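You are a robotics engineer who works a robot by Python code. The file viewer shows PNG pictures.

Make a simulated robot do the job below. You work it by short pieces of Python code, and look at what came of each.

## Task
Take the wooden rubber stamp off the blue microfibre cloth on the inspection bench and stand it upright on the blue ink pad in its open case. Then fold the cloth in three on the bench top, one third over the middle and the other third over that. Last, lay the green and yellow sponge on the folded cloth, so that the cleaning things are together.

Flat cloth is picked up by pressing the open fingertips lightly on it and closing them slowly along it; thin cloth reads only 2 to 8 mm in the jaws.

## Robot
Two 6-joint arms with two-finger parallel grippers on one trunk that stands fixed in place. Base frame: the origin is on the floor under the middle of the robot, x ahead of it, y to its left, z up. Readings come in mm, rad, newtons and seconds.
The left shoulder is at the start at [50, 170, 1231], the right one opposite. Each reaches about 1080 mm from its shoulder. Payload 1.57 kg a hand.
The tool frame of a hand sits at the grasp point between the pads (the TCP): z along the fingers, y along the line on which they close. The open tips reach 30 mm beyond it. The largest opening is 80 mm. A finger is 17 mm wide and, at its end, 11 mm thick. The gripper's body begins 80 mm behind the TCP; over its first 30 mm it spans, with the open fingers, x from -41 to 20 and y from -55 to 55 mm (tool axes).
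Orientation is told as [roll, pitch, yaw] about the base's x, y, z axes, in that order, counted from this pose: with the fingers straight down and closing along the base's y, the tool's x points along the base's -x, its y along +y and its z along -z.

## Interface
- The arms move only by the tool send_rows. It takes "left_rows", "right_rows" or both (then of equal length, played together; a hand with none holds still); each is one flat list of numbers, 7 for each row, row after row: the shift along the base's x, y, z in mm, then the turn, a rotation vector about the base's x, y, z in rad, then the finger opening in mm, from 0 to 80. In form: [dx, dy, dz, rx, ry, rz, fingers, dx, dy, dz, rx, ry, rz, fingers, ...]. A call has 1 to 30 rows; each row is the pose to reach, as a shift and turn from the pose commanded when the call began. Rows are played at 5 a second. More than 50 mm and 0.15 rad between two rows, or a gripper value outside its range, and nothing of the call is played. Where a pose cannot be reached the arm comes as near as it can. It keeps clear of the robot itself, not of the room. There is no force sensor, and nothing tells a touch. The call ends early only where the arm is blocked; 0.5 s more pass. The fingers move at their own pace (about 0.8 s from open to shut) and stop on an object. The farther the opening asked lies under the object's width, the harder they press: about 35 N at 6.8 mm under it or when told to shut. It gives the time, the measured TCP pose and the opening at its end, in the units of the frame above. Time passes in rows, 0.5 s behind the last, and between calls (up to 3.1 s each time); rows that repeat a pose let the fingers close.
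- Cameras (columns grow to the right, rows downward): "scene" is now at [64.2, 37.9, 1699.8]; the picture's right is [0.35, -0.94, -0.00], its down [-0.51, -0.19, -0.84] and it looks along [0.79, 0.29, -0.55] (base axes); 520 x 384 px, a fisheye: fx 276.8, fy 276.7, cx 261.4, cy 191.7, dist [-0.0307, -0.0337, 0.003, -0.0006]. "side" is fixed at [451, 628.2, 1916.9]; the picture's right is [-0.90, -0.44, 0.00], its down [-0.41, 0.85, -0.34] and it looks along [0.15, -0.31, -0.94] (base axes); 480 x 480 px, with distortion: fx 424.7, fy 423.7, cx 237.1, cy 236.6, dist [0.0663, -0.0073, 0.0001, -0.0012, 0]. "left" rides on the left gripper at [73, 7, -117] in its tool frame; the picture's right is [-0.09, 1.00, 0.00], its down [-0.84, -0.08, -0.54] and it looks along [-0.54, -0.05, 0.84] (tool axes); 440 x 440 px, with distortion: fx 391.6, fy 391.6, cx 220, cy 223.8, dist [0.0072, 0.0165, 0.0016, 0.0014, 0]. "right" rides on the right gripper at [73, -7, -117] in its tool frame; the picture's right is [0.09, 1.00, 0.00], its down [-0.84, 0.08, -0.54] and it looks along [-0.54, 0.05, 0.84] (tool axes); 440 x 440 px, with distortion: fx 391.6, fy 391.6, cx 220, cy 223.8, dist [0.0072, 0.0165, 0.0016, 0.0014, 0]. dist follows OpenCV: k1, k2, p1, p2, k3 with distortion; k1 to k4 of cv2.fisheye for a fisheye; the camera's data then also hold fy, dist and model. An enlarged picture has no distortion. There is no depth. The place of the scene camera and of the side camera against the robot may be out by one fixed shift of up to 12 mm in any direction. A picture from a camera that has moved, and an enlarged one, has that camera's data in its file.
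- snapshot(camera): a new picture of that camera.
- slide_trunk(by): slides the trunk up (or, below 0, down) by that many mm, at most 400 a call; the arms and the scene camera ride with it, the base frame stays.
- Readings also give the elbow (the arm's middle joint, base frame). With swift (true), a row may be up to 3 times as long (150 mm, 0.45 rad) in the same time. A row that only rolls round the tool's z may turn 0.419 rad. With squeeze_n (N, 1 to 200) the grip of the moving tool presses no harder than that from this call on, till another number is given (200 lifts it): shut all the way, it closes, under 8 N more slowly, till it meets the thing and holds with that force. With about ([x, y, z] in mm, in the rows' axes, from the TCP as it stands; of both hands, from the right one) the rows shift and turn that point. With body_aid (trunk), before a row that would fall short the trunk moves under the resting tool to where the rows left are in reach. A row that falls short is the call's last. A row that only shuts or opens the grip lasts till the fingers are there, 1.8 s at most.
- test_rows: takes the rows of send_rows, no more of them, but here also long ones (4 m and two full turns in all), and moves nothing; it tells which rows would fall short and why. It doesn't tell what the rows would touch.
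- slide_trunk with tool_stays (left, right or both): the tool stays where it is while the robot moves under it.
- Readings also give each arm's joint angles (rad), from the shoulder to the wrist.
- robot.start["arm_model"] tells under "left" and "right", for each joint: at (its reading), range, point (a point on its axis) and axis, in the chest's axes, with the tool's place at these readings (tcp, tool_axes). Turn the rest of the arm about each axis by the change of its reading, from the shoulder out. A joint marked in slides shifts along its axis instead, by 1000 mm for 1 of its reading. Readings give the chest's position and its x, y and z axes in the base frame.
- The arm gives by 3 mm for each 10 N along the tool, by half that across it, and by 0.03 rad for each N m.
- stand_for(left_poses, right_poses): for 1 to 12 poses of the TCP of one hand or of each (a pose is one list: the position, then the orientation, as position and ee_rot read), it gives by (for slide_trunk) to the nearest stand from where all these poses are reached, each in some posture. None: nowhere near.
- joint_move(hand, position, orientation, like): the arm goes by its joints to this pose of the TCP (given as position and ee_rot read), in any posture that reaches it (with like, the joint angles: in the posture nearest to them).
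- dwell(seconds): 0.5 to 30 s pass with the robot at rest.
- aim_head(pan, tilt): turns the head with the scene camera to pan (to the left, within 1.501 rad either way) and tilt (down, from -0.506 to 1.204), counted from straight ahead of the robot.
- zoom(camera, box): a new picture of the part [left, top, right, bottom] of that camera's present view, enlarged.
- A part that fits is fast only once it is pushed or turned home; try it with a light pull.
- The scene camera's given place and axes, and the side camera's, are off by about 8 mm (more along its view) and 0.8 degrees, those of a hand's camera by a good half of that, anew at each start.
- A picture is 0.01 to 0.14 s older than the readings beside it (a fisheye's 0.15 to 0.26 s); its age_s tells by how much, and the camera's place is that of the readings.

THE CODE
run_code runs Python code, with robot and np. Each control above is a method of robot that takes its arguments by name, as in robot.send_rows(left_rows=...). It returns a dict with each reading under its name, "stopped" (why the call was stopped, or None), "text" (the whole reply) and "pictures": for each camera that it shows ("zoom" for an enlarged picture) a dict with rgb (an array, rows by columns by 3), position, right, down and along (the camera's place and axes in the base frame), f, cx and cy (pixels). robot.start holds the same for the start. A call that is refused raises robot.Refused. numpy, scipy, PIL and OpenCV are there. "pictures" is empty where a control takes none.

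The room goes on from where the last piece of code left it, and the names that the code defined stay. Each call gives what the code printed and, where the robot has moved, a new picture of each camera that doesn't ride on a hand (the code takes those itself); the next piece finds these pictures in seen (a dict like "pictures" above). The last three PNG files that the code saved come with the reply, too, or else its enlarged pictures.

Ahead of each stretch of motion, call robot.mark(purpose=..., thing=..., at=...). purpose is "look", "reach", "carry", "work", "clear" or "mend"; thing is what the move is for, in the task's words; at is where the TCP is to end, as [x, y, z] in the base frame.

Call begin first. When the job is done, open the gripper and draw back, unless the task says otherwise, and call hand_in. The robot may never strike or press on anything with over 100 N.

Request:
begin()

```text
The code runs in /workdir/runs/start0.
time_s: 0.0
left_position: [793.8, 169.4, 1009.5]
left_ee_rot: [0.0, 0.002, 0.001]
left_grip_width: 79.9
left_joint angles: [0.0, 0.0, 0.148, 0.192, 0.0, -1.571, 0.0]
left_elbow: [693.1, 169.0, 1231.8]
right_position: [793.0, -169.4, 1008.0]
right_ee_rot: [0.001, 0.0, 0.0]
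right_grip_width: 80.0
right_joint angles: [0.0, 0.0, 0.18, 0.162, 0.0, -1.569, 0.0]
right_elbow: [691.0, -170.3, 1230.7]
trunk travel left (down, up): [-736.0, 234.0]
chest position: [3.6, 0.7, 1230.4]
chest axes: [[1.0, 0.0, -0.0018], [0.0, 1.0, 0.0], [0.0018, 0.0, 1.0]]
head pan, tilt: [0.358, 0.574]
at 0 s; pictures: scene, side
```

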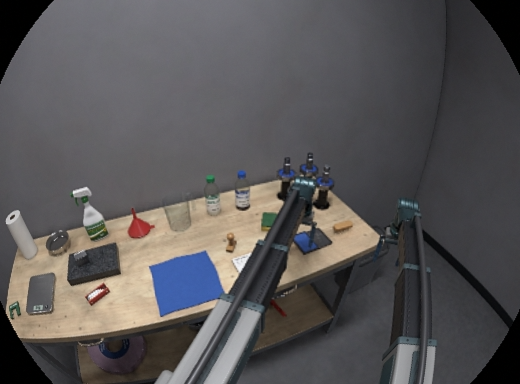

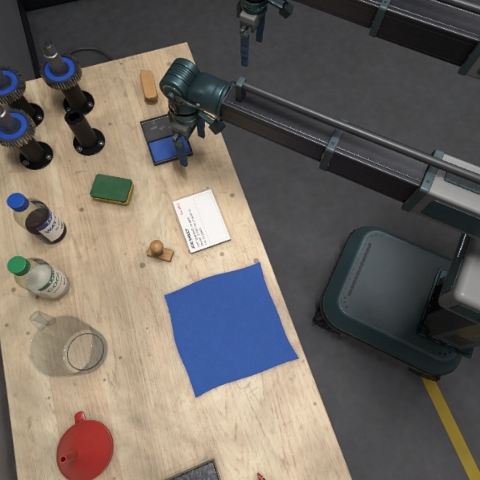

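```python
import json
print(robot.start.keys())
print(robot.start['text'])
print(json.dumps(robot.start['arm_model'],default=str)[:3000])
for k,v in robot.start['pictures'].items():
    print(k,{a:b for a,b in v.items() if a!='rgb'})
z=robot.zoom(camera='side',box=[120,180,320,400])
z=robot.zoom(camera='side',box=[70,60,250,240])
z=robot.zoom(camera='scene',box=[130,190,290,330])
```

```text
dict_keys(['stopped', 'text', 'time_s', 'left_position', 'left_ee_rot', 'left_grip_width', 'left_joint angles', 'left_elbow', 'right_position', 'right_ee_rot', 'right_grip_width', 'right_joint angles', 'right_elbow', 'trunk travel left (down, up)', 'chest position', 'chest axes', 'head pan, tilt', 'pictures', 'arm_model'])
time_s: 0.0
left_position: [793.8, 169.4, 1009.5]
left_ee_rot: [0.0, 0.002, 0.001]
left_grip_width: 79.9
left_joint angles: [0.0, 0.0, 0.148, 0.192, 0.0, -1.571, 0.0]
left_elbow: [693.1, 169.0, 1231.8]
right_position: [793.0, -169.4, 1008.0]
right_ee_rot: [0.001, 0.0, 0.0]
right_grip_width: 80.0
right_joint angles: [0.0, 0.0, 0.18, 0.162, 0.0, -1.569, 0.0]
right_elbow: [691.0, -170.3, 1230.7]
trunk travel left (down, up): [-736.0, 234.0]
chest position: [3.6, 0.7, 1230.4]
chest axes: [[1.0, 0.0, -0.0018], [0.0, 1.0, 0.0], [0.0018, 0.0, 1.0]]
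head pan, tilt: [0.358, 0.574]
{"left": {"at": [0.0, 0.0, 0.14923, 0.19251, 0.0, -1.5701, -0.00017], "range": [[-1.8675, 1.8675], [0.0, 0.0], [0.0, 0.24435], [0.0, 0.24435], [-2.86234, 2.86234], [-2.00713, 2.00713], [-3.00197, 3.00197]], "point": [[48.0, 170.0, -109.2], [47.8, 170.0, 0.8], [477.0, 170.0, 1.6], [689.4, 170.0, 2.0], [689.4, 170.0, 2.0], [789.4, 170.0, 2.1], [789.6, 170.0, -62.9]], "axis": [[-0.0018, 0.0, 1.0], [0.0, 0.0, 0.0], [1.0, 0.0, 0.0018], [1.0, 0.0, 0.0018], [-1.0, 0.0, -0.0018], [0.0, -1.0, 0.0], [-0.0025, 0.0, 1.0]], "slides": [false, false, true, true, false, false, false], "tcp": [790.0, 170.0, -217.9], "tool_axes": [[-1.0, 0.0001, -0.0025], [0.0001, 1.0, 0.0], [0.0025, 0.0, -1.0]]}, "right": {"at": [0.00017, 0.00017, 0.17907, 0.16232, 0.00017, -1.56923, -0.00017], "range": [[-1.8675, 1.8675], [0.0, 0.0], [0.0, 0.24435], [0.0, 0.24435], [-2.86234, 2.86234], [-2.00713, 2.00713], [-3.00197, 3.00197]], "point": [[48.0, -170.0, -109.2], [47.8, -170.0, 0.8], [506.9, -170.1, 1.6], [689.2, -170.1, 2.0], [689.2, -170.1, 2.0], [789.2, -170.1, 2.1], [789.5, -170.1, -62.9]], "axis": [[0.0018, 0.0, -1.0], [0.0, 0.0, 0.0], [1.0, -0.0001, 0.0018], [1.0, -0.0001, 0.0018], [1.0, -0.0001, 0.0018], [-0.0001, -1.0, -0.0002], [0.0033, 0.0002, -1.0]], "slides": [false, false, true, true, false, false, false], "tcp": [790.0, -170.0, -217.9], "tool_axes": [[-1.0, -0.0001, -0.0033], [-0.0001, 1.0, 0.0002], [0.0033, 0.0002, -1.0]]}}
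scene {'position': array([  64.2,   37.9, 1699.8]), 'right': array([ 3.502e-01, -9.367e-01, -6.000e-04]), 'down': array([-0.5108, -0.1904, -0.8383]), 'along': array([ 0.7851,  0.2939, -0.5451]), 'f': 276.8, 'cx': 261.4, 'cy': 191.7, 'fy': 276.7, 'dist': array([-0.0307, -0.0337,  0.003 , -0.0006]), 'model': 'fisheye', 'age_s': 0.241}
right {'position': array([ 721.2, -176.6, 1124.9]), 'right': array([-0.0922,  0.9957, -0.001 ]), 'down': array([0.8362, 0.0779, 0.5429]), 'along': array([ 0.5407,  0.0492, -0.8398]), 'f': 391.6, 'cx': 220.0, 'cy': 223.8, 'fy': 391.6, 'dist': array([0.0072, 0.0165, 0.0016, 0.0014, 0.    ]), 'model': 'radial', 'age_s': 0.11}
left {'position': array([ 720.1,  176.1, 1127. ]), 'right': array([ 9.150e-02,  9.958e-01, -2.000e-04]), 'down': array([ 0.8374, -0.0768,  0.5413]), 'along': array([ 0.539 , -0.0498, -0.8408]), 'f': 391.6, 'cx': 220.0, 'cy': 223.8, 'fy': 391.6, 'dist': array([0.0072, 0.0165, 0.0016, 0.0014, 0.    ]), 'model': 'radial', 'age_s': 0.091}
side {'position': array([ 451. ,  628.2, 1916.9]), 'right': array([-0.8997, -0.4366,  0.    ]), 'down': array([-0.4106,  0.8461, -0.3398]), 'along': array([ 0.1483, -0.3057, -0.9405]), 'f': 424.7, 'cx': 237.1, 'cy': 236.6, 'fy': 423.7, 'dist': array([ 0.0663, -0.0073,  0.0001, -0.0012,  0.    ]), 'model': 'radial', 'age_s': 0.104}
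at 0 s; pictures: 002_zoom.png, 003_zoom.png, 004_zoom.png
```

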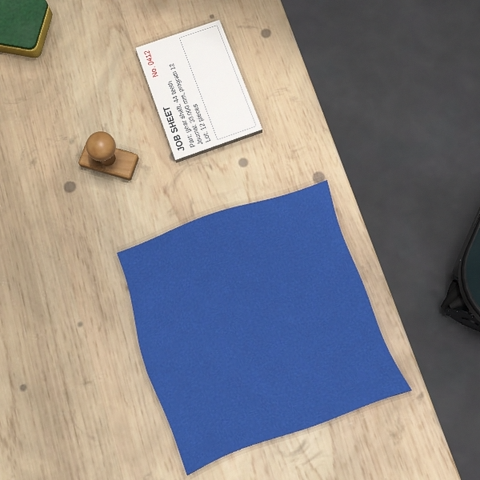

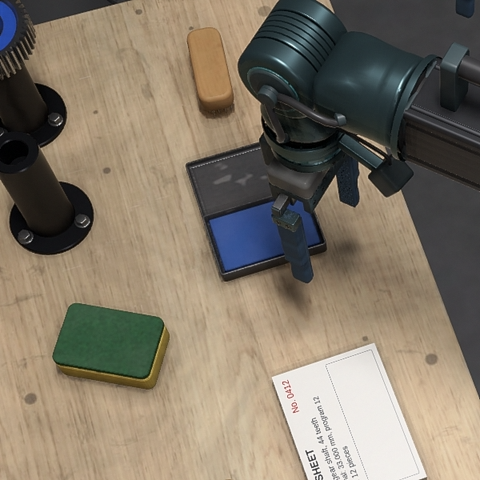

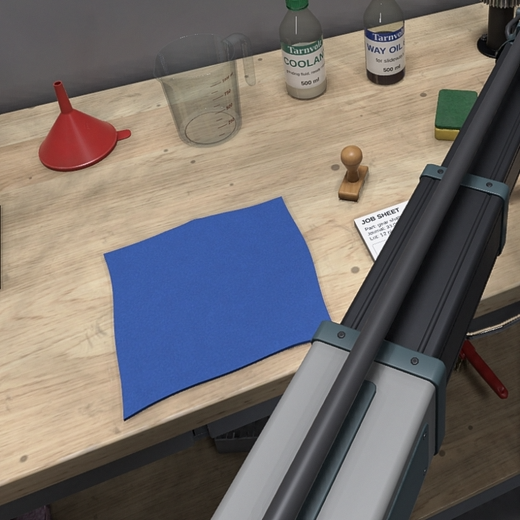

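```python
import cv2, numpy as np
from PIL import Image
def ray(P,u,v):
    fx=P['f']; fy=P.get('fy',fx)
    K=np.array([[fx,0,P['cx']],[0,fy,P['cy']],[0,0,1.]])
    d=P.get('dist',None)
    pt=np.array([[[u,v]]],float)
    if d is None or P.get('model') is None: 
        x,y=(u-P['cx'])/fx,(v-P['cy'])/fy
    elif P['model']=='fisheye':
        x,y=cv2.fisheye.undistortPoints(pt,K,np.array(d,float).reshape(4,1))[0,0]
    else:
        x,y=cv2.undistortPoints(pt,K,np.array(d,float))[0,0]
    r=np.array(P['right'])*x+np.array(P['down'])*y+np.array(P['along'])
    return np.array(P['position'],float), r/np.linalg.norm(r)
def onz(P,u,v,z):
    o,r=ray(P,u,v); return o+r*(z-o[2])/r[2]
def proj(P,X):
    X=np.array(X,float)-np.array(P['position'])
    c=np.array([X@P['right'],X@P['down'],X@P['along']])
    fx=P['f']; fy=P.get('fy',fx)
    K=np.array([[fx,0,P['cx']],[0,fy,P['cy']],[0,0,1.]])
    d=P.get('dist',None)
    if d is None or P.get('model') is None:
        return np.array([fx*c[0]/c[2]+P['cx'],fy*c[1]/c[2]+P['cy']])
    if P['model']=='fisheye':
        return cv2.fisheye.projectPoints(c.reshape(1,1,3),np.zeros(3),np.zeros(3),K,np.array(d,float).reshape(4,1))[0][0,0]
    return cv2.projectPoints(c.reshape(1,1,3),np.zeros(3),np.zeros(3),K,np.array(d,float))[0][0,0]
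def tri(obs):
    A=np.zeros((3,3));b=np.zeros(3)
    rs=[ray(*o) for o in obs]
    for o,r in rs:
        M=np.eye(3)-np.outer(r,r);A+=M;b+=M@o
    X=np.linalg.solve(A,b)
    return X,[float(np.linalg.norm(np.cross(X-o,r))) for o,r in rs]
def save(P,name,s=1):
    im=Image.fromarray(np.array(P['rgb']).astype(np.uint8))
    if s!=1: im=im.resize((int(im.width*s),int(im.height*s)),Image.LANCZOS)
    im.save(name)
def Z(cam,box):
    r=robot.zoom(camera=cam,box=box); return r['pictures']['zoom']
A=Z('side',[120,180,320,400]); print({a:b for a,b in A.items() if a!='rgb'},A['rgb'].shape)
B=Z('scene',[130,190,290,330]); print({a:b for a,b in B.items() if a!='rgb'},B['rgb'].shape)
for n,a,b in [('far right',(118,253),(282,196)),('far left',(188,475),(104,254)),('near left',(411,391),(125,419)),('knob',(101,146),(351,156))]:
    print(n,tri([(A,*a),(B,*b)]))
l=robot.snapshot(camera='left')['pictures']['left']; r=robot.snapshot(camera='right')['pictures']['right']
save(l,'l.png',2);save(r,'r.png',2)
```

```text
{'position': array([ 451. ,  628.2, 1916.9]), 'right': array([-0.8997, -0.4366,  0.    ]), 'down': array([-0.4106,  0.8461, -0.3398]), 'along': array([ 0.1483, -0.3057, -0.9405]), 'f': 931.5, 'cx': 276.7, 'cy': 124.1, 'age_s': 0.104} (480, 480, 3)
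{'position': array([  64.2,   37.9, 1699.8]), 'right': array([ 3.502e-01, -9.367e-01, -6.000e-04]), 'down': array([-0.5108, -0.1904, -0.8383]), 'along': array([ 0.7851,  0.2939, -0.5451]), 'f': 741.3, 'cx': 434.8, 'cy': 33.2, 'age_s': 0.241} (520, 520, 3)
far right (array([699.02494448, 511.72090711, 925.90953808]), [2.92537828906828, 2.9253782890684907])
far left (array([526.55881592, 677.49848738, 925.74259563]), [2.414635151134685, 2.414635151134409])
near left (array([358.21650822, 505.41443449, 920.05507957]), [2.8310590923774197, 2.831059092377519])
knob (array([757.05642864, 425.98069211, 980.60962722]), [2.0229351094434067, 2.022935109443602])
at 0 s; pictures: l.png, r.png
```

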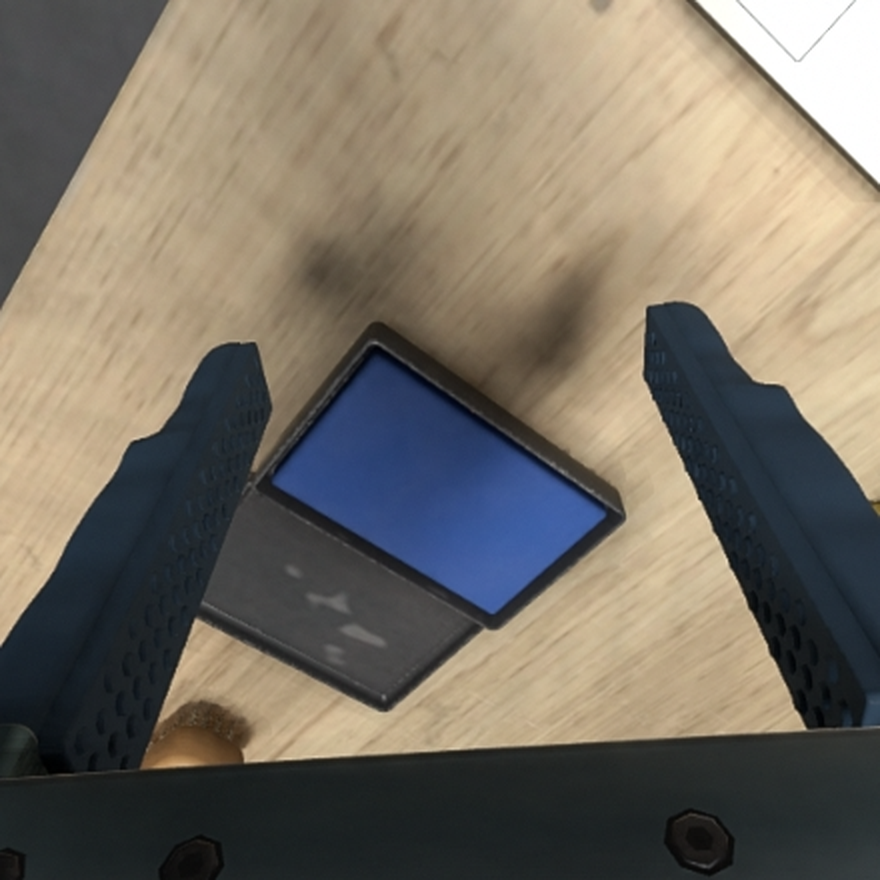

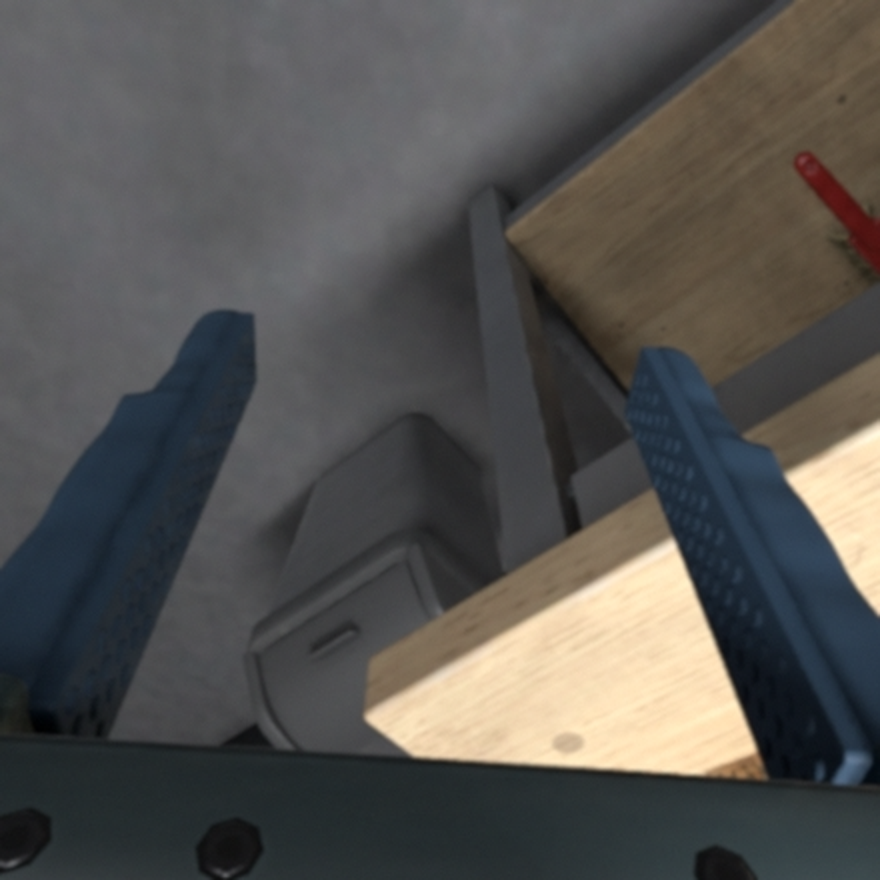

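```python
S1=Z('side',[130,220,190,280]);save(S1,'a.png',1.5)
S2=Z('scene',[210,220,255,265]);save(S2,'b.png',1.5)
S3=Z('side',[130,100,210,180]);save(S3,'c.png',1.5)
L0=l;R0=r
```

```text
at 0 s; pictures: a.png, b.png, c.png
```

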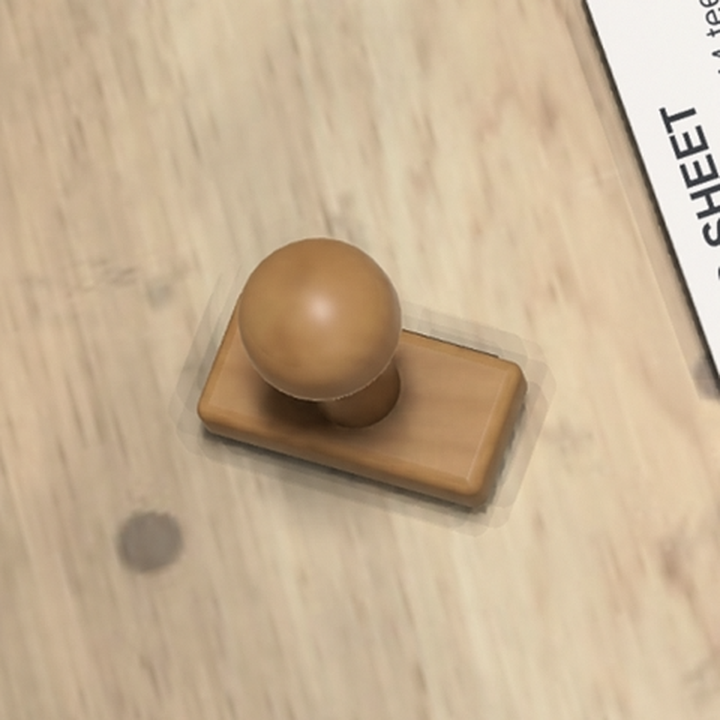

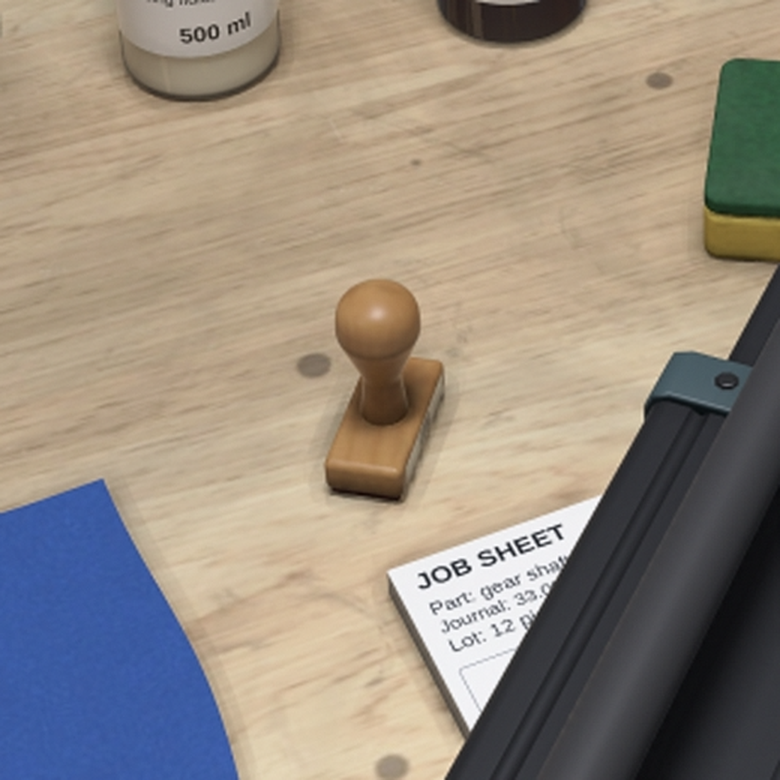

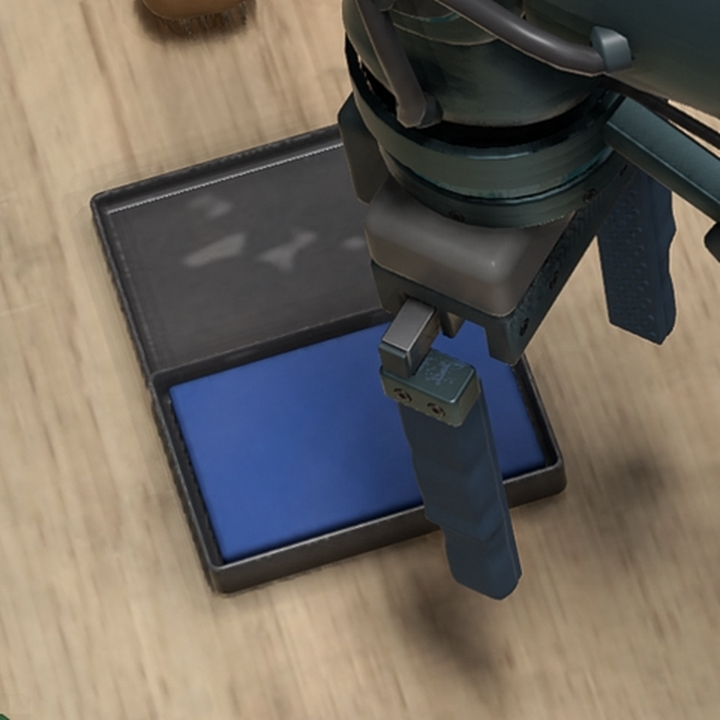

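```python
def p(P,u,v,s): return (P,(u+0.5)/s-0.5,(v+0.5)/s-0.5)
np.set_printoptions(precision=1,suppress=True)
print('knob',tri([p(S1,320,318,1.5),p(S2,378,321,1.5)]))
print('knot',tri([p(S1,149,541,1.5),p(S2,313,365,1.5)]))
print('stamp base near-left top',tri([p(S1,483,492,1.5),p(S2,329,464,1.5)]))
print('stamp base near-right top',tri([p(S1,522,368,1.5),p(S2,407,472,1.5)]))
for n,a,b in [('padA',(222,562),(609,511)),('padB',(170,386),(492,614)),('padC',(546,465),(376,348)),('case A top',(216,571),(620,512)),('lid corner',(92,198),(387,706))]:
    print(n,tri([p(S3,*a,1.5),p(L0,*b,2)]))
for zz in (920,925,930,935):
    print(zz,[onz(*p(L0,*b,2),zz) for b in [(609,511),(492,614),(272,479),(376,348)]])
for zz in (920,935,940):
    print(zz,[onz(*p(S1,*b,1.5),zz) for b in [(198,418),(483,494),(525,368),(360,390)]])
import inspect
t=robot.test_rows(left_rows=[0,0,50,0,0,0,80, -36,256,50,0,0,0,80,-36,256,-30,0,0,0,80])
print(t['text'])
print(robot.stand_for(left_poses=[[757,426,975,0,0,0]]))
print(robot.stand_for(left_poses=[[400,500,950,0,0,0]]))
```

```text
knob (array([757.5, 425.6, 980.4]), [2.3147456179235593, 2.3147456179232457])
knot (array([784.2, 469.9, 921.1]), [1.9733339829344463, 1.9733339829344712])
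stamp base near-left top (array([725. , 433.4, 936. ]), [3.181755482680868, 3.181755482680555])
stamp base near-right top (array([731.6, 406.2, 934.8]), [3.967410962468104, 3.967410962467909])
padA (array([889.6, 215.1, 920.2]), [6.217400370776932, 6.2174003707769865])
padB (array([933.8, 171.7, 919.7]), [6.86725196724877, 6.867251967248807])
padC (array([815.9, 148.7, 932.3]), [4.649042699802635, 4.649042699802642])
case A top (array([889.5, 218.7, 921. ]), [6.032434988245917, 6.032434988245799])
lid corner (array([994.8, 121.6, 908.6]), [8.427806035148832, 8.427806035148814])
920 [array([882.5, 217.1, 920. ]), array([925.9, 175.9, 920. ]), array([859.6, 108.6, 920. ]), array([816.6, 148.3, 920. ])]
925 [array([878.6, 216.1, 925. ]), array([920.9, 175.9, 925. ]), array([856.2, 110.2, 925. ]), array([814.3, 149. , 925. ])]
930 [array([874.7, 215.1, 930. ]), array([915.9, 175.9, 930. ]), array([852.9, 111.9, 930. ]), array([812. , 149.7, 930. ])]
935 [array([870.8, 214.1, 935. ]), array([911. , 175.9, 935. ]), array([849.5, 113.5, 935. ]), array([809.6, 150.3, 935. ])]
920 [array([787.1, 444. , 920. ]), array([726.7, 432.7, 920. ]), array([732. , 405.3, 920. ]), array([760.2, 424.3, 920. ])]
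935 [array([782. , 446.8, 935. ]), array([722.5, 435.7, 935. ]), array([727.8, 408.7, 935. ]), array([755.5, 427.3, 935. ])]
940 [array([780.3, 447.7, 940. ]), array([721.1, 436.6, 940. ]), array([726.3, 409.8, 940. ]), array([754. , 428.3, 940. ])]
left hand would fall short: row 1, 2, 3 (row 1: the arm can't take that pose from this posture; short by 51.0 mm and 0.0 rad; no clear posture reaches the last pose from here; with body_aid the robot looks for a place from which the rows are in reach)
{'stopped': None, 'text': 'by: None', 'by': None, 'pictures': {}}
{'stopped': None, 'text': 'by: None', 'by': None, 'pictures': {}}
at 0 s; pictures: scene, side
```

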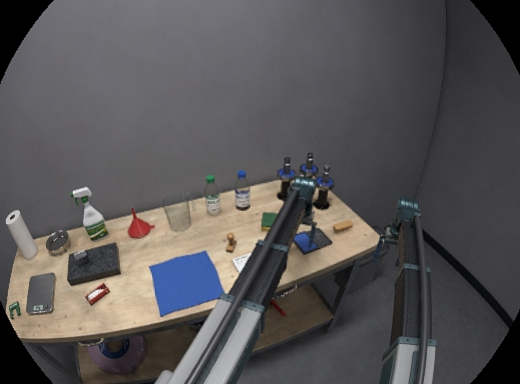

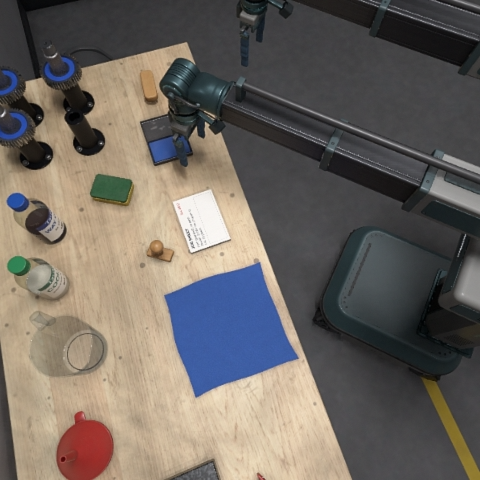

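```python
def T(rows,**k):
    try:
        t=robot.test_rows(left_rows=list(np.array(rows,float).ravel()),**k); print(rows,'->',t['text'])
    except Exception as e: print(rows,'ERR',e)
T([[-36,256,0,0,0,0,80]])
T([[0,0,5,0,0,0,80]])
T([[0,0,20,0,0,0,80]])
T([[0,0,-20,0,0,0,80]])
T([[0,0,20,0,-0.3,0,80]])
T([[0,0,50,0,0,0,80]],body_aid='trunk')
T([[-400,330,0,0,0,0,80]])
T([[-200,330,0,0,0,1.5,80]])
for z in (1009.5,1000,975,1050,1100):
    print(z,robot.stand_for(left_poses=[[757,426,z,0,0,0]])['text'])
print(robot.stand_for(left_poses=[[793.8,169.4,1009.5,0,0,0]]))
print([m for m in dir(robot) if not m.startswith('_')])
```

```text
[[-36, 256, 0, 0, 0, 0, 80]] -> every row is in reach
[[0, 0, 5, 0, 0, 0, 80]] -> left hand would fall short: row 1 (row 1: the arm can't take that pose from this posture; short by 5.0 mm and 0.0 rad; no clear posture reaches the last pose from here; with body_aid the robot looks for a place from which the rows are in reach)
[[0, 0, 20, 0, 0, 0, 80]] -> left hand would fall short: row 1 (row 1: the arm can't take that pose from this posture; short by 20.0 mm and 0.0 rad; no clear posture reaches the last pose from here; with body_aid the robot looks for a place from which the rows are in reach)
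[[0, 0, -20, 0, 0, 0, 80]] -> left hand would fall short: row 1 (row 1: the arm can't take that pose from this posture; short by 20.0 mm and 0.0 rad; no clear posture reaches the last pose from here; with body_aid the robot looks for a place from which the rows are in reach)
[[0, 0, 20, 0, -0.3, 0, 80]] -> left hand would fall short: row 1 (row 1: the arm can't take that pose from this posture; short by 20.0 mm and 0.297 rad; no clear posture reaches the last pose from here; with body_aid the robot looks for a place from which the rows are in reach)
[[0, 0, 50, 0, 0, 0, 80]] -> left hand would fall short: row 1 (row 1: the arm can't take that pose from this posture; short by 51.0 mm and 0.0 rad; the last pose is in reach with the trunk moved by 50.0 mm; with body_aid the robot looks for a place from which the rows are in reach)
[[-400, 330, 0, 0, 0, 0, 80]] -> every row is in reach
[[-200, 330, 0, 0, 0, 1.5, 80]] -> every row is in reach
1009.5 by: 0.0
1000 by: None
975 by: None
1050 by: None
1100 by: None
{'stopped': None, 'text': 'by: 0.0', 'by': 0.0, 'pictures': {}}
['Refused', 'start']
at 0 s; pictures: scene, side
```

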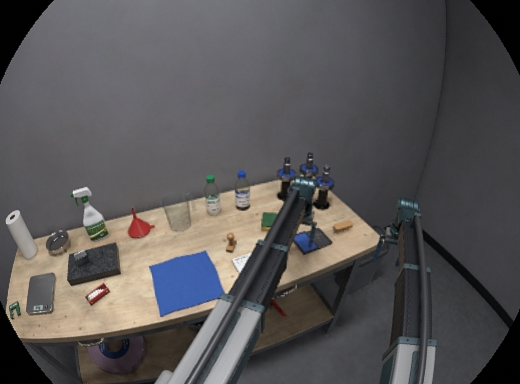

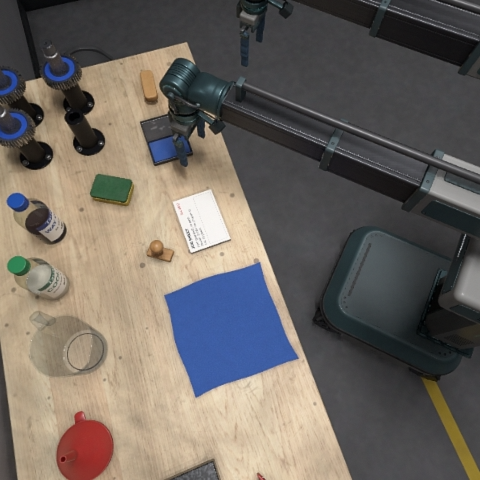

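```python
SD=seen['side']; SC=seen['scene']
print('bench corner R cam',onz(*p(R0,365,716,2),920), onz(*p(R0,878,425,2),920))
print('bench edge L cam',onz(*p(L0,170,0,2),920), onz(*p(L0,0,305,2),920))
print('bench edge side',[onz(SD,*q,920) for q in [(187,42),(262,245),(352,478)]])
for n,q in [('wayoil base',(52,230)),('coolant base',(55,285)),('jug',(85,352)),('shaft empty',(88,141)),('shaft',(35,155)),('brush',(149,86))]:
    print(n,onz(SD,*q,920))
S4=Z('side',[80,160,140,220]);save(S4,'a.png',1.5)
S5=Z('side',[150,250,310,410]);save(S5,'b.png',2)
S6=Z('scene',[245,195,295,245]);save(S6,'c.png',1.5)
def cloth_contour(P,z):
    im=np.array(P['rgb']).astype(int)
    m=((im[...,2]-im[...,0])>40).astype(np.uint8)
    cs,_=cv2.findContours(m,cv2.RETR_EXTERNAL,cv2.CHAIN_APPROX_NONE)
    c=max(cs,key=cv2.contourArea)[:,0,:]
    return np.array([onz(P,u,v,z) for u,v in c]),c
C,c=cloth_contour(S5,922)
ap=cv2.approxPolyDP(C[:,:2].astype(np.float32).reshape(-1,1,2),20,True)[:,0]
print(ap,[np.linalg.norm(ap[i]-ap[i-1]) for i in range(len(ap))],cv2.contourArea(C[:,:2].astype(np.float32))**.5)
```

```text
bench corner R cam [ 982.6 -182.9  920. ] [832.3 -33.1 920. ]
bench edge L cam [725.4 113.2 920. ] [793.8  45.  920. ]
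bench edge side [array([1006.9, -180.6,  920. ]), array([543. , 297.2, 920. ]), array([170., 672., 920.])]
wayoil base [1028.2  488.6  920. ]
coolant base [942.4 602.  920. ]
jug [794.6 701.4 920. ]
shaft empty [1087.2  232.8  920. ]
shaft [1186.6  330.3  920. ]
brush [1030.2    4.6  920. ]
[[529.  341.1]
 [698.2 512.6]
 [526.2 678.6]
 [357.5 506.1]] [np.float32(238.02647), np.float32(240.84956), np.float32(239.0652), np.float32(241.24263)] 239.30212311802913
at 0 s; pictures: a.png, b.png, c.png
```

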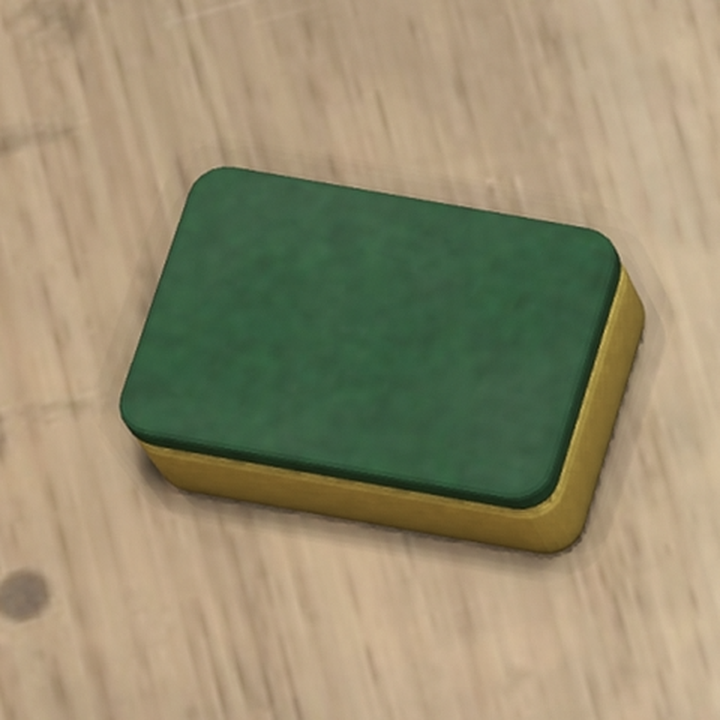

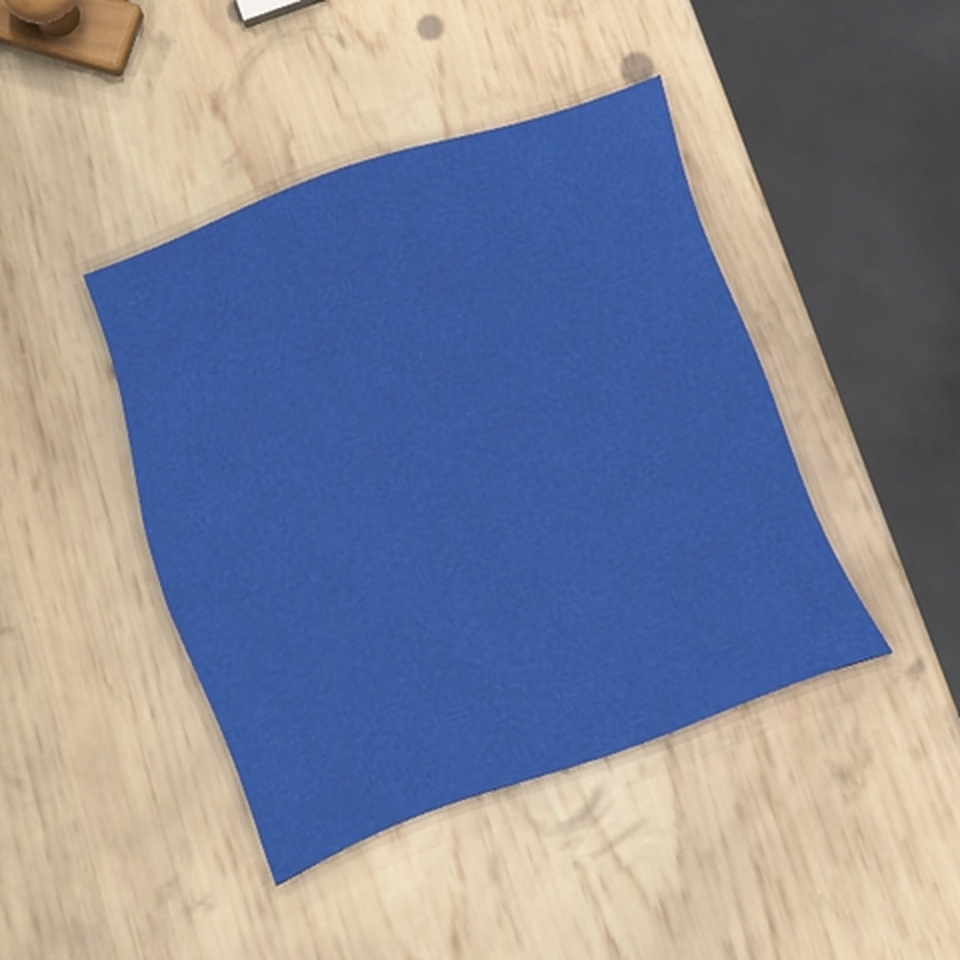

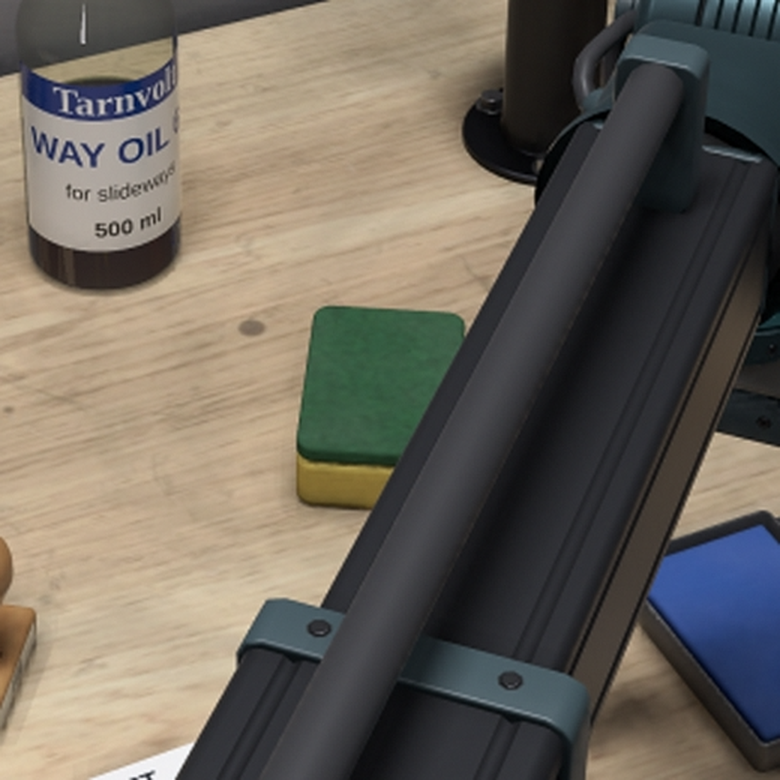

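```python
from scipy.spatial.transform import Rotation as Rot
print('sponge',[onz(*p(S4,*q,1.5),950) for q in [(200,160),(628,232),(545,505),(112,428)]])
print('sponge corner',tri([p(S4,535,492,1.5),p(S6,303,448,1.5)]),tri([p(S4,20,596,1.5),p(S6,252,327,1.5)]))
last=dict(robot.start)
cmd={h:[np.array(robot.start[h+'_position'],float),Rot.identity()] for h in('left','right')}
grip={'left':80.,'right':80.}
log=[]
def show(r):
    global last
    last=r
    np.set_printoptions(precision=3,suppress=True)
    print('t',r.get('time_s'),'stopped',r['stopped'],'chest',r.get('chest position'))
    for h in('left','right'):
        if h+'_position' in r: print(' ',h,r[h+'_position'],r[h+'_ee_rot'],'grip',r[h+'_grip_width'],'q',r[h+'_joint angles'],'| cmd',np.round(cmd[h][0],1))
    np.set_printoptions(precision=1,suppress=True)
    log.append({k:v for k,v in r.items() if k!='pictures'})
def mkrows(h,poses):
    p0,R0_=cmd[h]; out=[]
    for pos,R,g in poses:
        out+=list(np.array(pos)-p0)+list((R*R0_.inv()).as_rotvec())+[float(g)]
    return [float(x) for x in out]
def play(left=None,right=None,test=False,**k):
    a={}
    if left is not None:a['left_rows']=mkrows('left',left)
    if right is not None:a['right_rows']=mkrows('right',right)
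    if test:
        t=robot.test_rows(**a);print('TEST',t['text']);return t
    r=robot.send_rows(**a,**k)
    for h,ps in(('left',left),('right',right)):
        if ps is not None:
            cmd[h]=[np.array(ps[-1][0],float),ps[-1][1]];grip[h]=ps[-1][2]
    show(r)
    if 'short' in r['text'] or r['stopped']: print('!!',r['text'])
    return r
def trunk(by):
    r=robot.slide_trunk(by=float(by))
    for h in cmd: cmd[h][0]=cmd[h][0]+np.array([0,0,by])
    show(r)
    if r['stopped']: print('!!',r['text'])
    return r
def ease(n): 
    t=np.arange(1,n+1)/n; return 0.5*t+0.5*(0.5-0.5*np.cos(np.pi*t))
def Yaw(deg): return Rot.from_euler('z',deg,degrees=True)
def bez(ps,t):
    ps=[np.array(q,float) for q in ps]
    while len(ps)>1: ps=[(1-t)*a+t*b for a,b in zip(ps,ps[1:])]
    return ps[0]
def line(h,pos,R,n,g=None,via=[]):
    p0,Ra=cmd[h]; g0=grip[h]; g=g0 if g is None else g
    rv=(R*Ra.inv()).as_rotvec()
    return [(bez([p0]+list(via)+[pos],t),Rot.from_rotvec(rv*t)*Ra,g0+(g-g0)*t) for t in ease(n)]
def snap(c): return robot.snapshot(camera=c)['pictures'][c]
z0=cmd['left'][0][2]
tgt=[700,414,z0]
rows=line('left',tgt,Yaw(10.6),9,via=[[690,300,z0]])
play(left=rows,test=True)
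robot.mark(purpose='reach',thing='wooden rubber stamp',at=tgt)
r=play(left=rows)
print(r['text'])
L1=snap('left');save(L1,'l.png',2)
```

```text
sponge [array([998.9, 315.3, 950. ]), array([908.4, 290.4, 950. ]), array([891.5, 352.4, 950. ]), array([981.7, 376.6, 950. ])]
sponge corner (array([897. , 349.1, 949.2]), [1.9988164617789062, 1.998816461779016]) (array([995.4, 409.5, 921.8]), [2.1923650748778223, 2.1923650748775803])
TEST every row is in reach
t 3.0 stopped None chest [3.4, 1.1, 1230.4]
  left [701.4, 413.6, 1007.7] [0.0, 0.0, 0.181] grip 79.9 q [0.36, 0.0, 0.126, 0.166, 0.0, -1.571, -0.178] | cmd [ 700.   414.  1009.5]
  right [793.1, -169.5, 1008.1] [0.001, 0.002, 0.0] grip 80.0 q [0.0, 0.0, 0.18, 0.162, 0.0, -1.571, 0.0] | cmd [ 793.  -169.4 1008. ]
time_s: 3.0
left_position: [701.4, 413.6, 1007.7]
left_ee_rot: [0.0, 0.0, 0.181]
left_grip_width: 79.9
left_joint angles: [0.36, 0.0, 0.126, 0.166, 0.0, -1.571, -0.178]
left_elbow: [605.4, 378.0, 1231.1]
right_position: [793.1, -169.5, 1008.1]
right_ee_rot: [0.001, 0.002, 0.0]
right_grip_width: 80.0
right_joint angles: [0.0, 0.0, 0.18, 0.162, 0.0, -1.571, 0.0]
right_elbow: [694.0, -171.8, 1232.8]
left joints allow a turn about the tool's z of: [2.793, -3.142]
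trunk travel left (down, up): [-736.0, 234.0]
chest position: [3.4, 1.1, 1230.4]
chest axes: [[1.0, 0.0, -0.0016], [0.0, 1.0, -0.0003], [0.0016, 0.0003, 1.0]]
head pan, tilt: [0.358, 0.574]
at 3 s; pictures: scene, side, l.png
```

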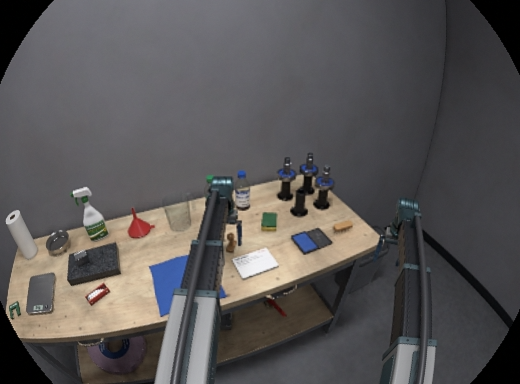

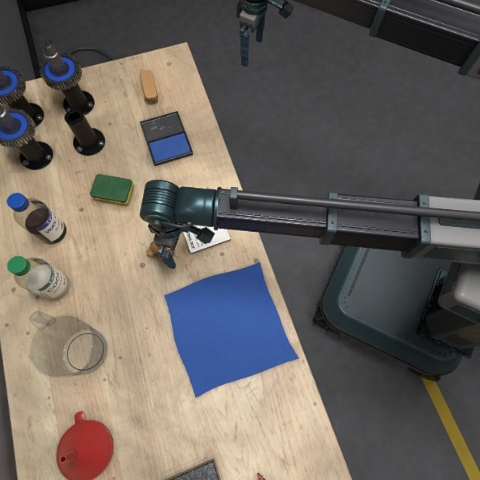

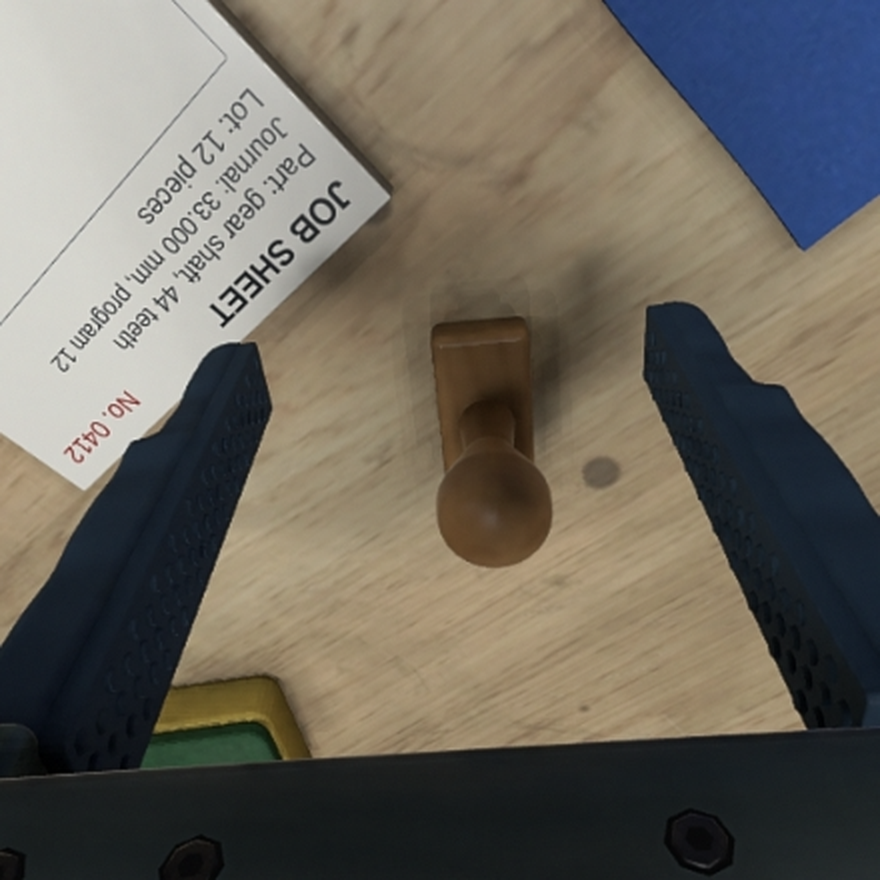

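```python
R_ref=np.diag([-1.,1,-1])
def toolR(r,h): return Rot.from_euler('xyz',r[h+'_ee_rot']).as_matrix()@R_ref
def tool2w(r,h,q): return np.array(r[h+'_position'])+toolR(r,h)@np.array(q,float)
r1=last
for q in [(8.5,-40,30),(-8.5,-40,30),(8.5,40,30),(-8.5,40,30)]:
    print(q,proj(L1,tool2w(r1,'left',q))*2+.5, proj(L0,tool2w(robot.start,'left',q))*2+.5, proj(R0,tool2w(robot.start,'right',q))*2+.5)
print(toolR(r1,'left').T@(L1['position']-np.array(r1['left_position'])))
print('knob',tri([p(S1,320,318,1.5),p(S2,378,321,1.5),p(L1,494,509,2)]),onz(*p(L1,494,509,2),980))
print('knot',onz(*p(L1,601,472,2),920),'cloth corner',onz(*p(L1,805,249,2),922))
LZ=Z('left',[100,130,200,230]);save(LZ,'a.png',1.5)
LZ2=Z('left',[290,120,390,220]);save(LZ2,'b.png',1.5)
S7=Z('side',[130,100,210,180]);save(S7,'c.png',1.5)
```

```text
(8.5, -40, 30) [245.7 344.8] [244.1 343.2] [248.3 300.7]
(-8.5, -40, 30) [263.3 415. ] [261.9 414. ] [251.6 376.3]
(8.5, 40, 30) [633.4 310.8] [635.5 309.4] [643.3 334.8]
(-8.5, 40, 30) [630.3 384.6] [632.1 383.9] [625.  406.9]
[  74.5    6.7 -118.7]
knob (array([754.7, 427.5, 974.1]), [3.1472230700201225, 8.50067224246594, 11.536877436390585]) [736.6 429.1 980. ]
knot [763.8 470.5 920. ] cloth corner [686.8 509.6 922. ]
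at 3 s; pictures: a.png, b.png, c.png
```

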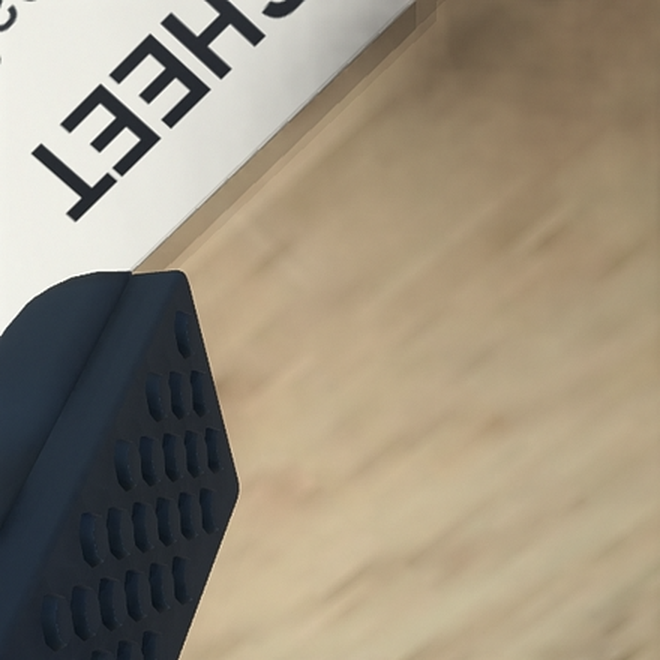

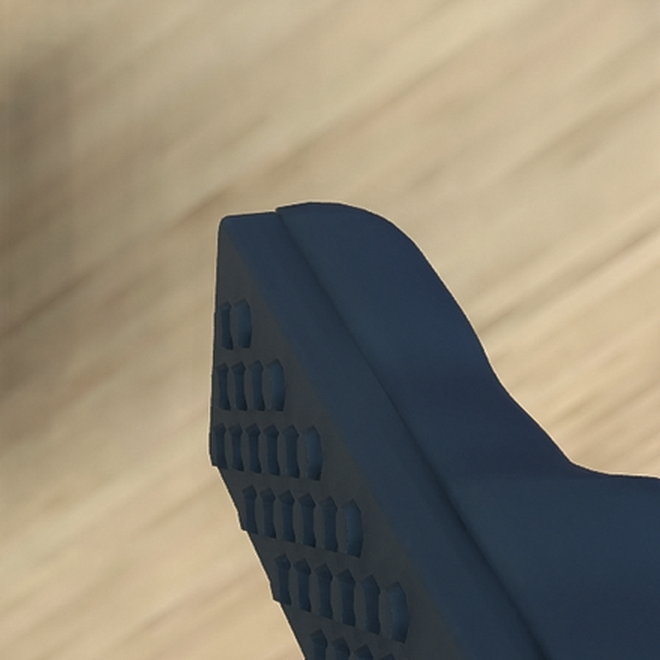

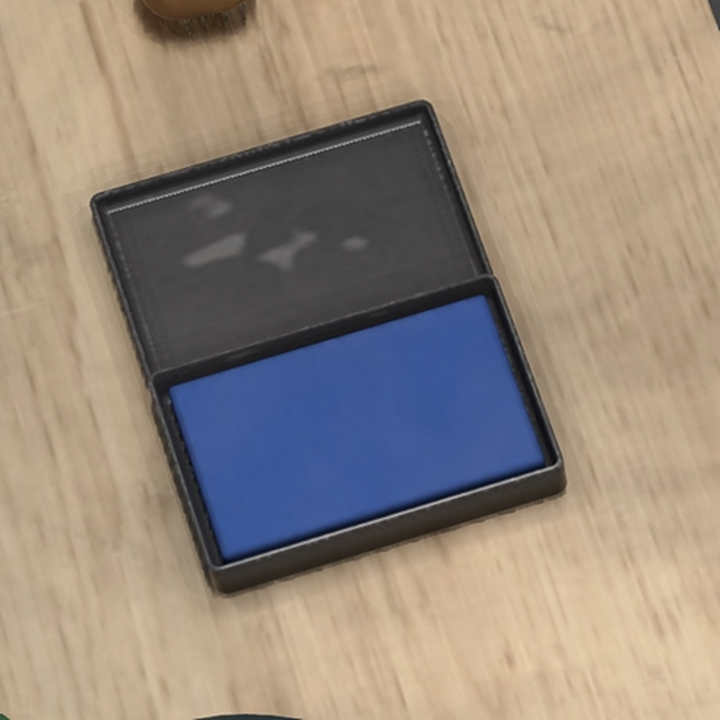

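```python
def projN(P,X):
    X=np.asarray(X,float)-np.array(P['position'])
    c=np.stack([X@P['right'],X@P['down'],X@P['along']],-1)
    x=c[...,0]/c[...,2];y=c[...,1]/c[...,2]
    d=P.get('dist'); fx=P['f'];fy=P.get('fy',fx)
    if d is not None and P.get('model')=='radial':
        r2=x*x+y*y;k=1+d[0]*r2+d[1]*r2*r2+d[4]*r2**3
        x,y=x*k+2*d[2]*x*y+d[3]*(r2+2*x*x),y*k+d[2]*(r2+2*y*y)+2*d[3]*x*y
    elif d is not None and P.get('model')=='fisheye':
        r=np.sqrt(x*x+y*y)+1e-12;th=np.arctan(r);td=th*(1+d[0]*th**2+d[1]*th**4+d[2]*th**6+d[3]*th**8)
        x,y=x*td/r,y*td/r
    return np.stack([fx*x+P['cx'],fy*y+P['cy']],-1)
def ortho(P,x0,x1,y0,y1,z,res=0.5):
    xs=np.arange(x0,x1,res);ys=np.arange(y0,y1,res)
    X,Y=np.meshgrid(xs,ys)
    uv=projN(P,np.stack([X,Y,np.full_like(X,z)],-1)).astype(np.float32)
    return cv2.remap(np.array(P['rgb']).astype(np.uint8),uv[...,0],uv[...,1],cv2.INTER_CUBIC)
SA=Z('side',[130,70,260,200])   # pad region, now free
SB=Z('side',[150,160,270,280])
CA=Z('scene',[225,210,345,290])
o1=ortho(L0,680,1000,20,320,915);o2=ortho(SA,680,1000,20,320,915);o3=ortho(CA,680,1000,20,320,915)
Image.fromarray(np.hstack([o1,o2,o3])).save('a.png')
o1=ortho(L1,600,900,280,580,915);o2=ortho(A,600,900,280,580,915);o3=ortho(B,600,900,280,580,915)
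Image.fromarray(np.hstack([o1,o2,o3])).save('b.png')
```

```text
at 3 s; pictures: a.png, b.png
```

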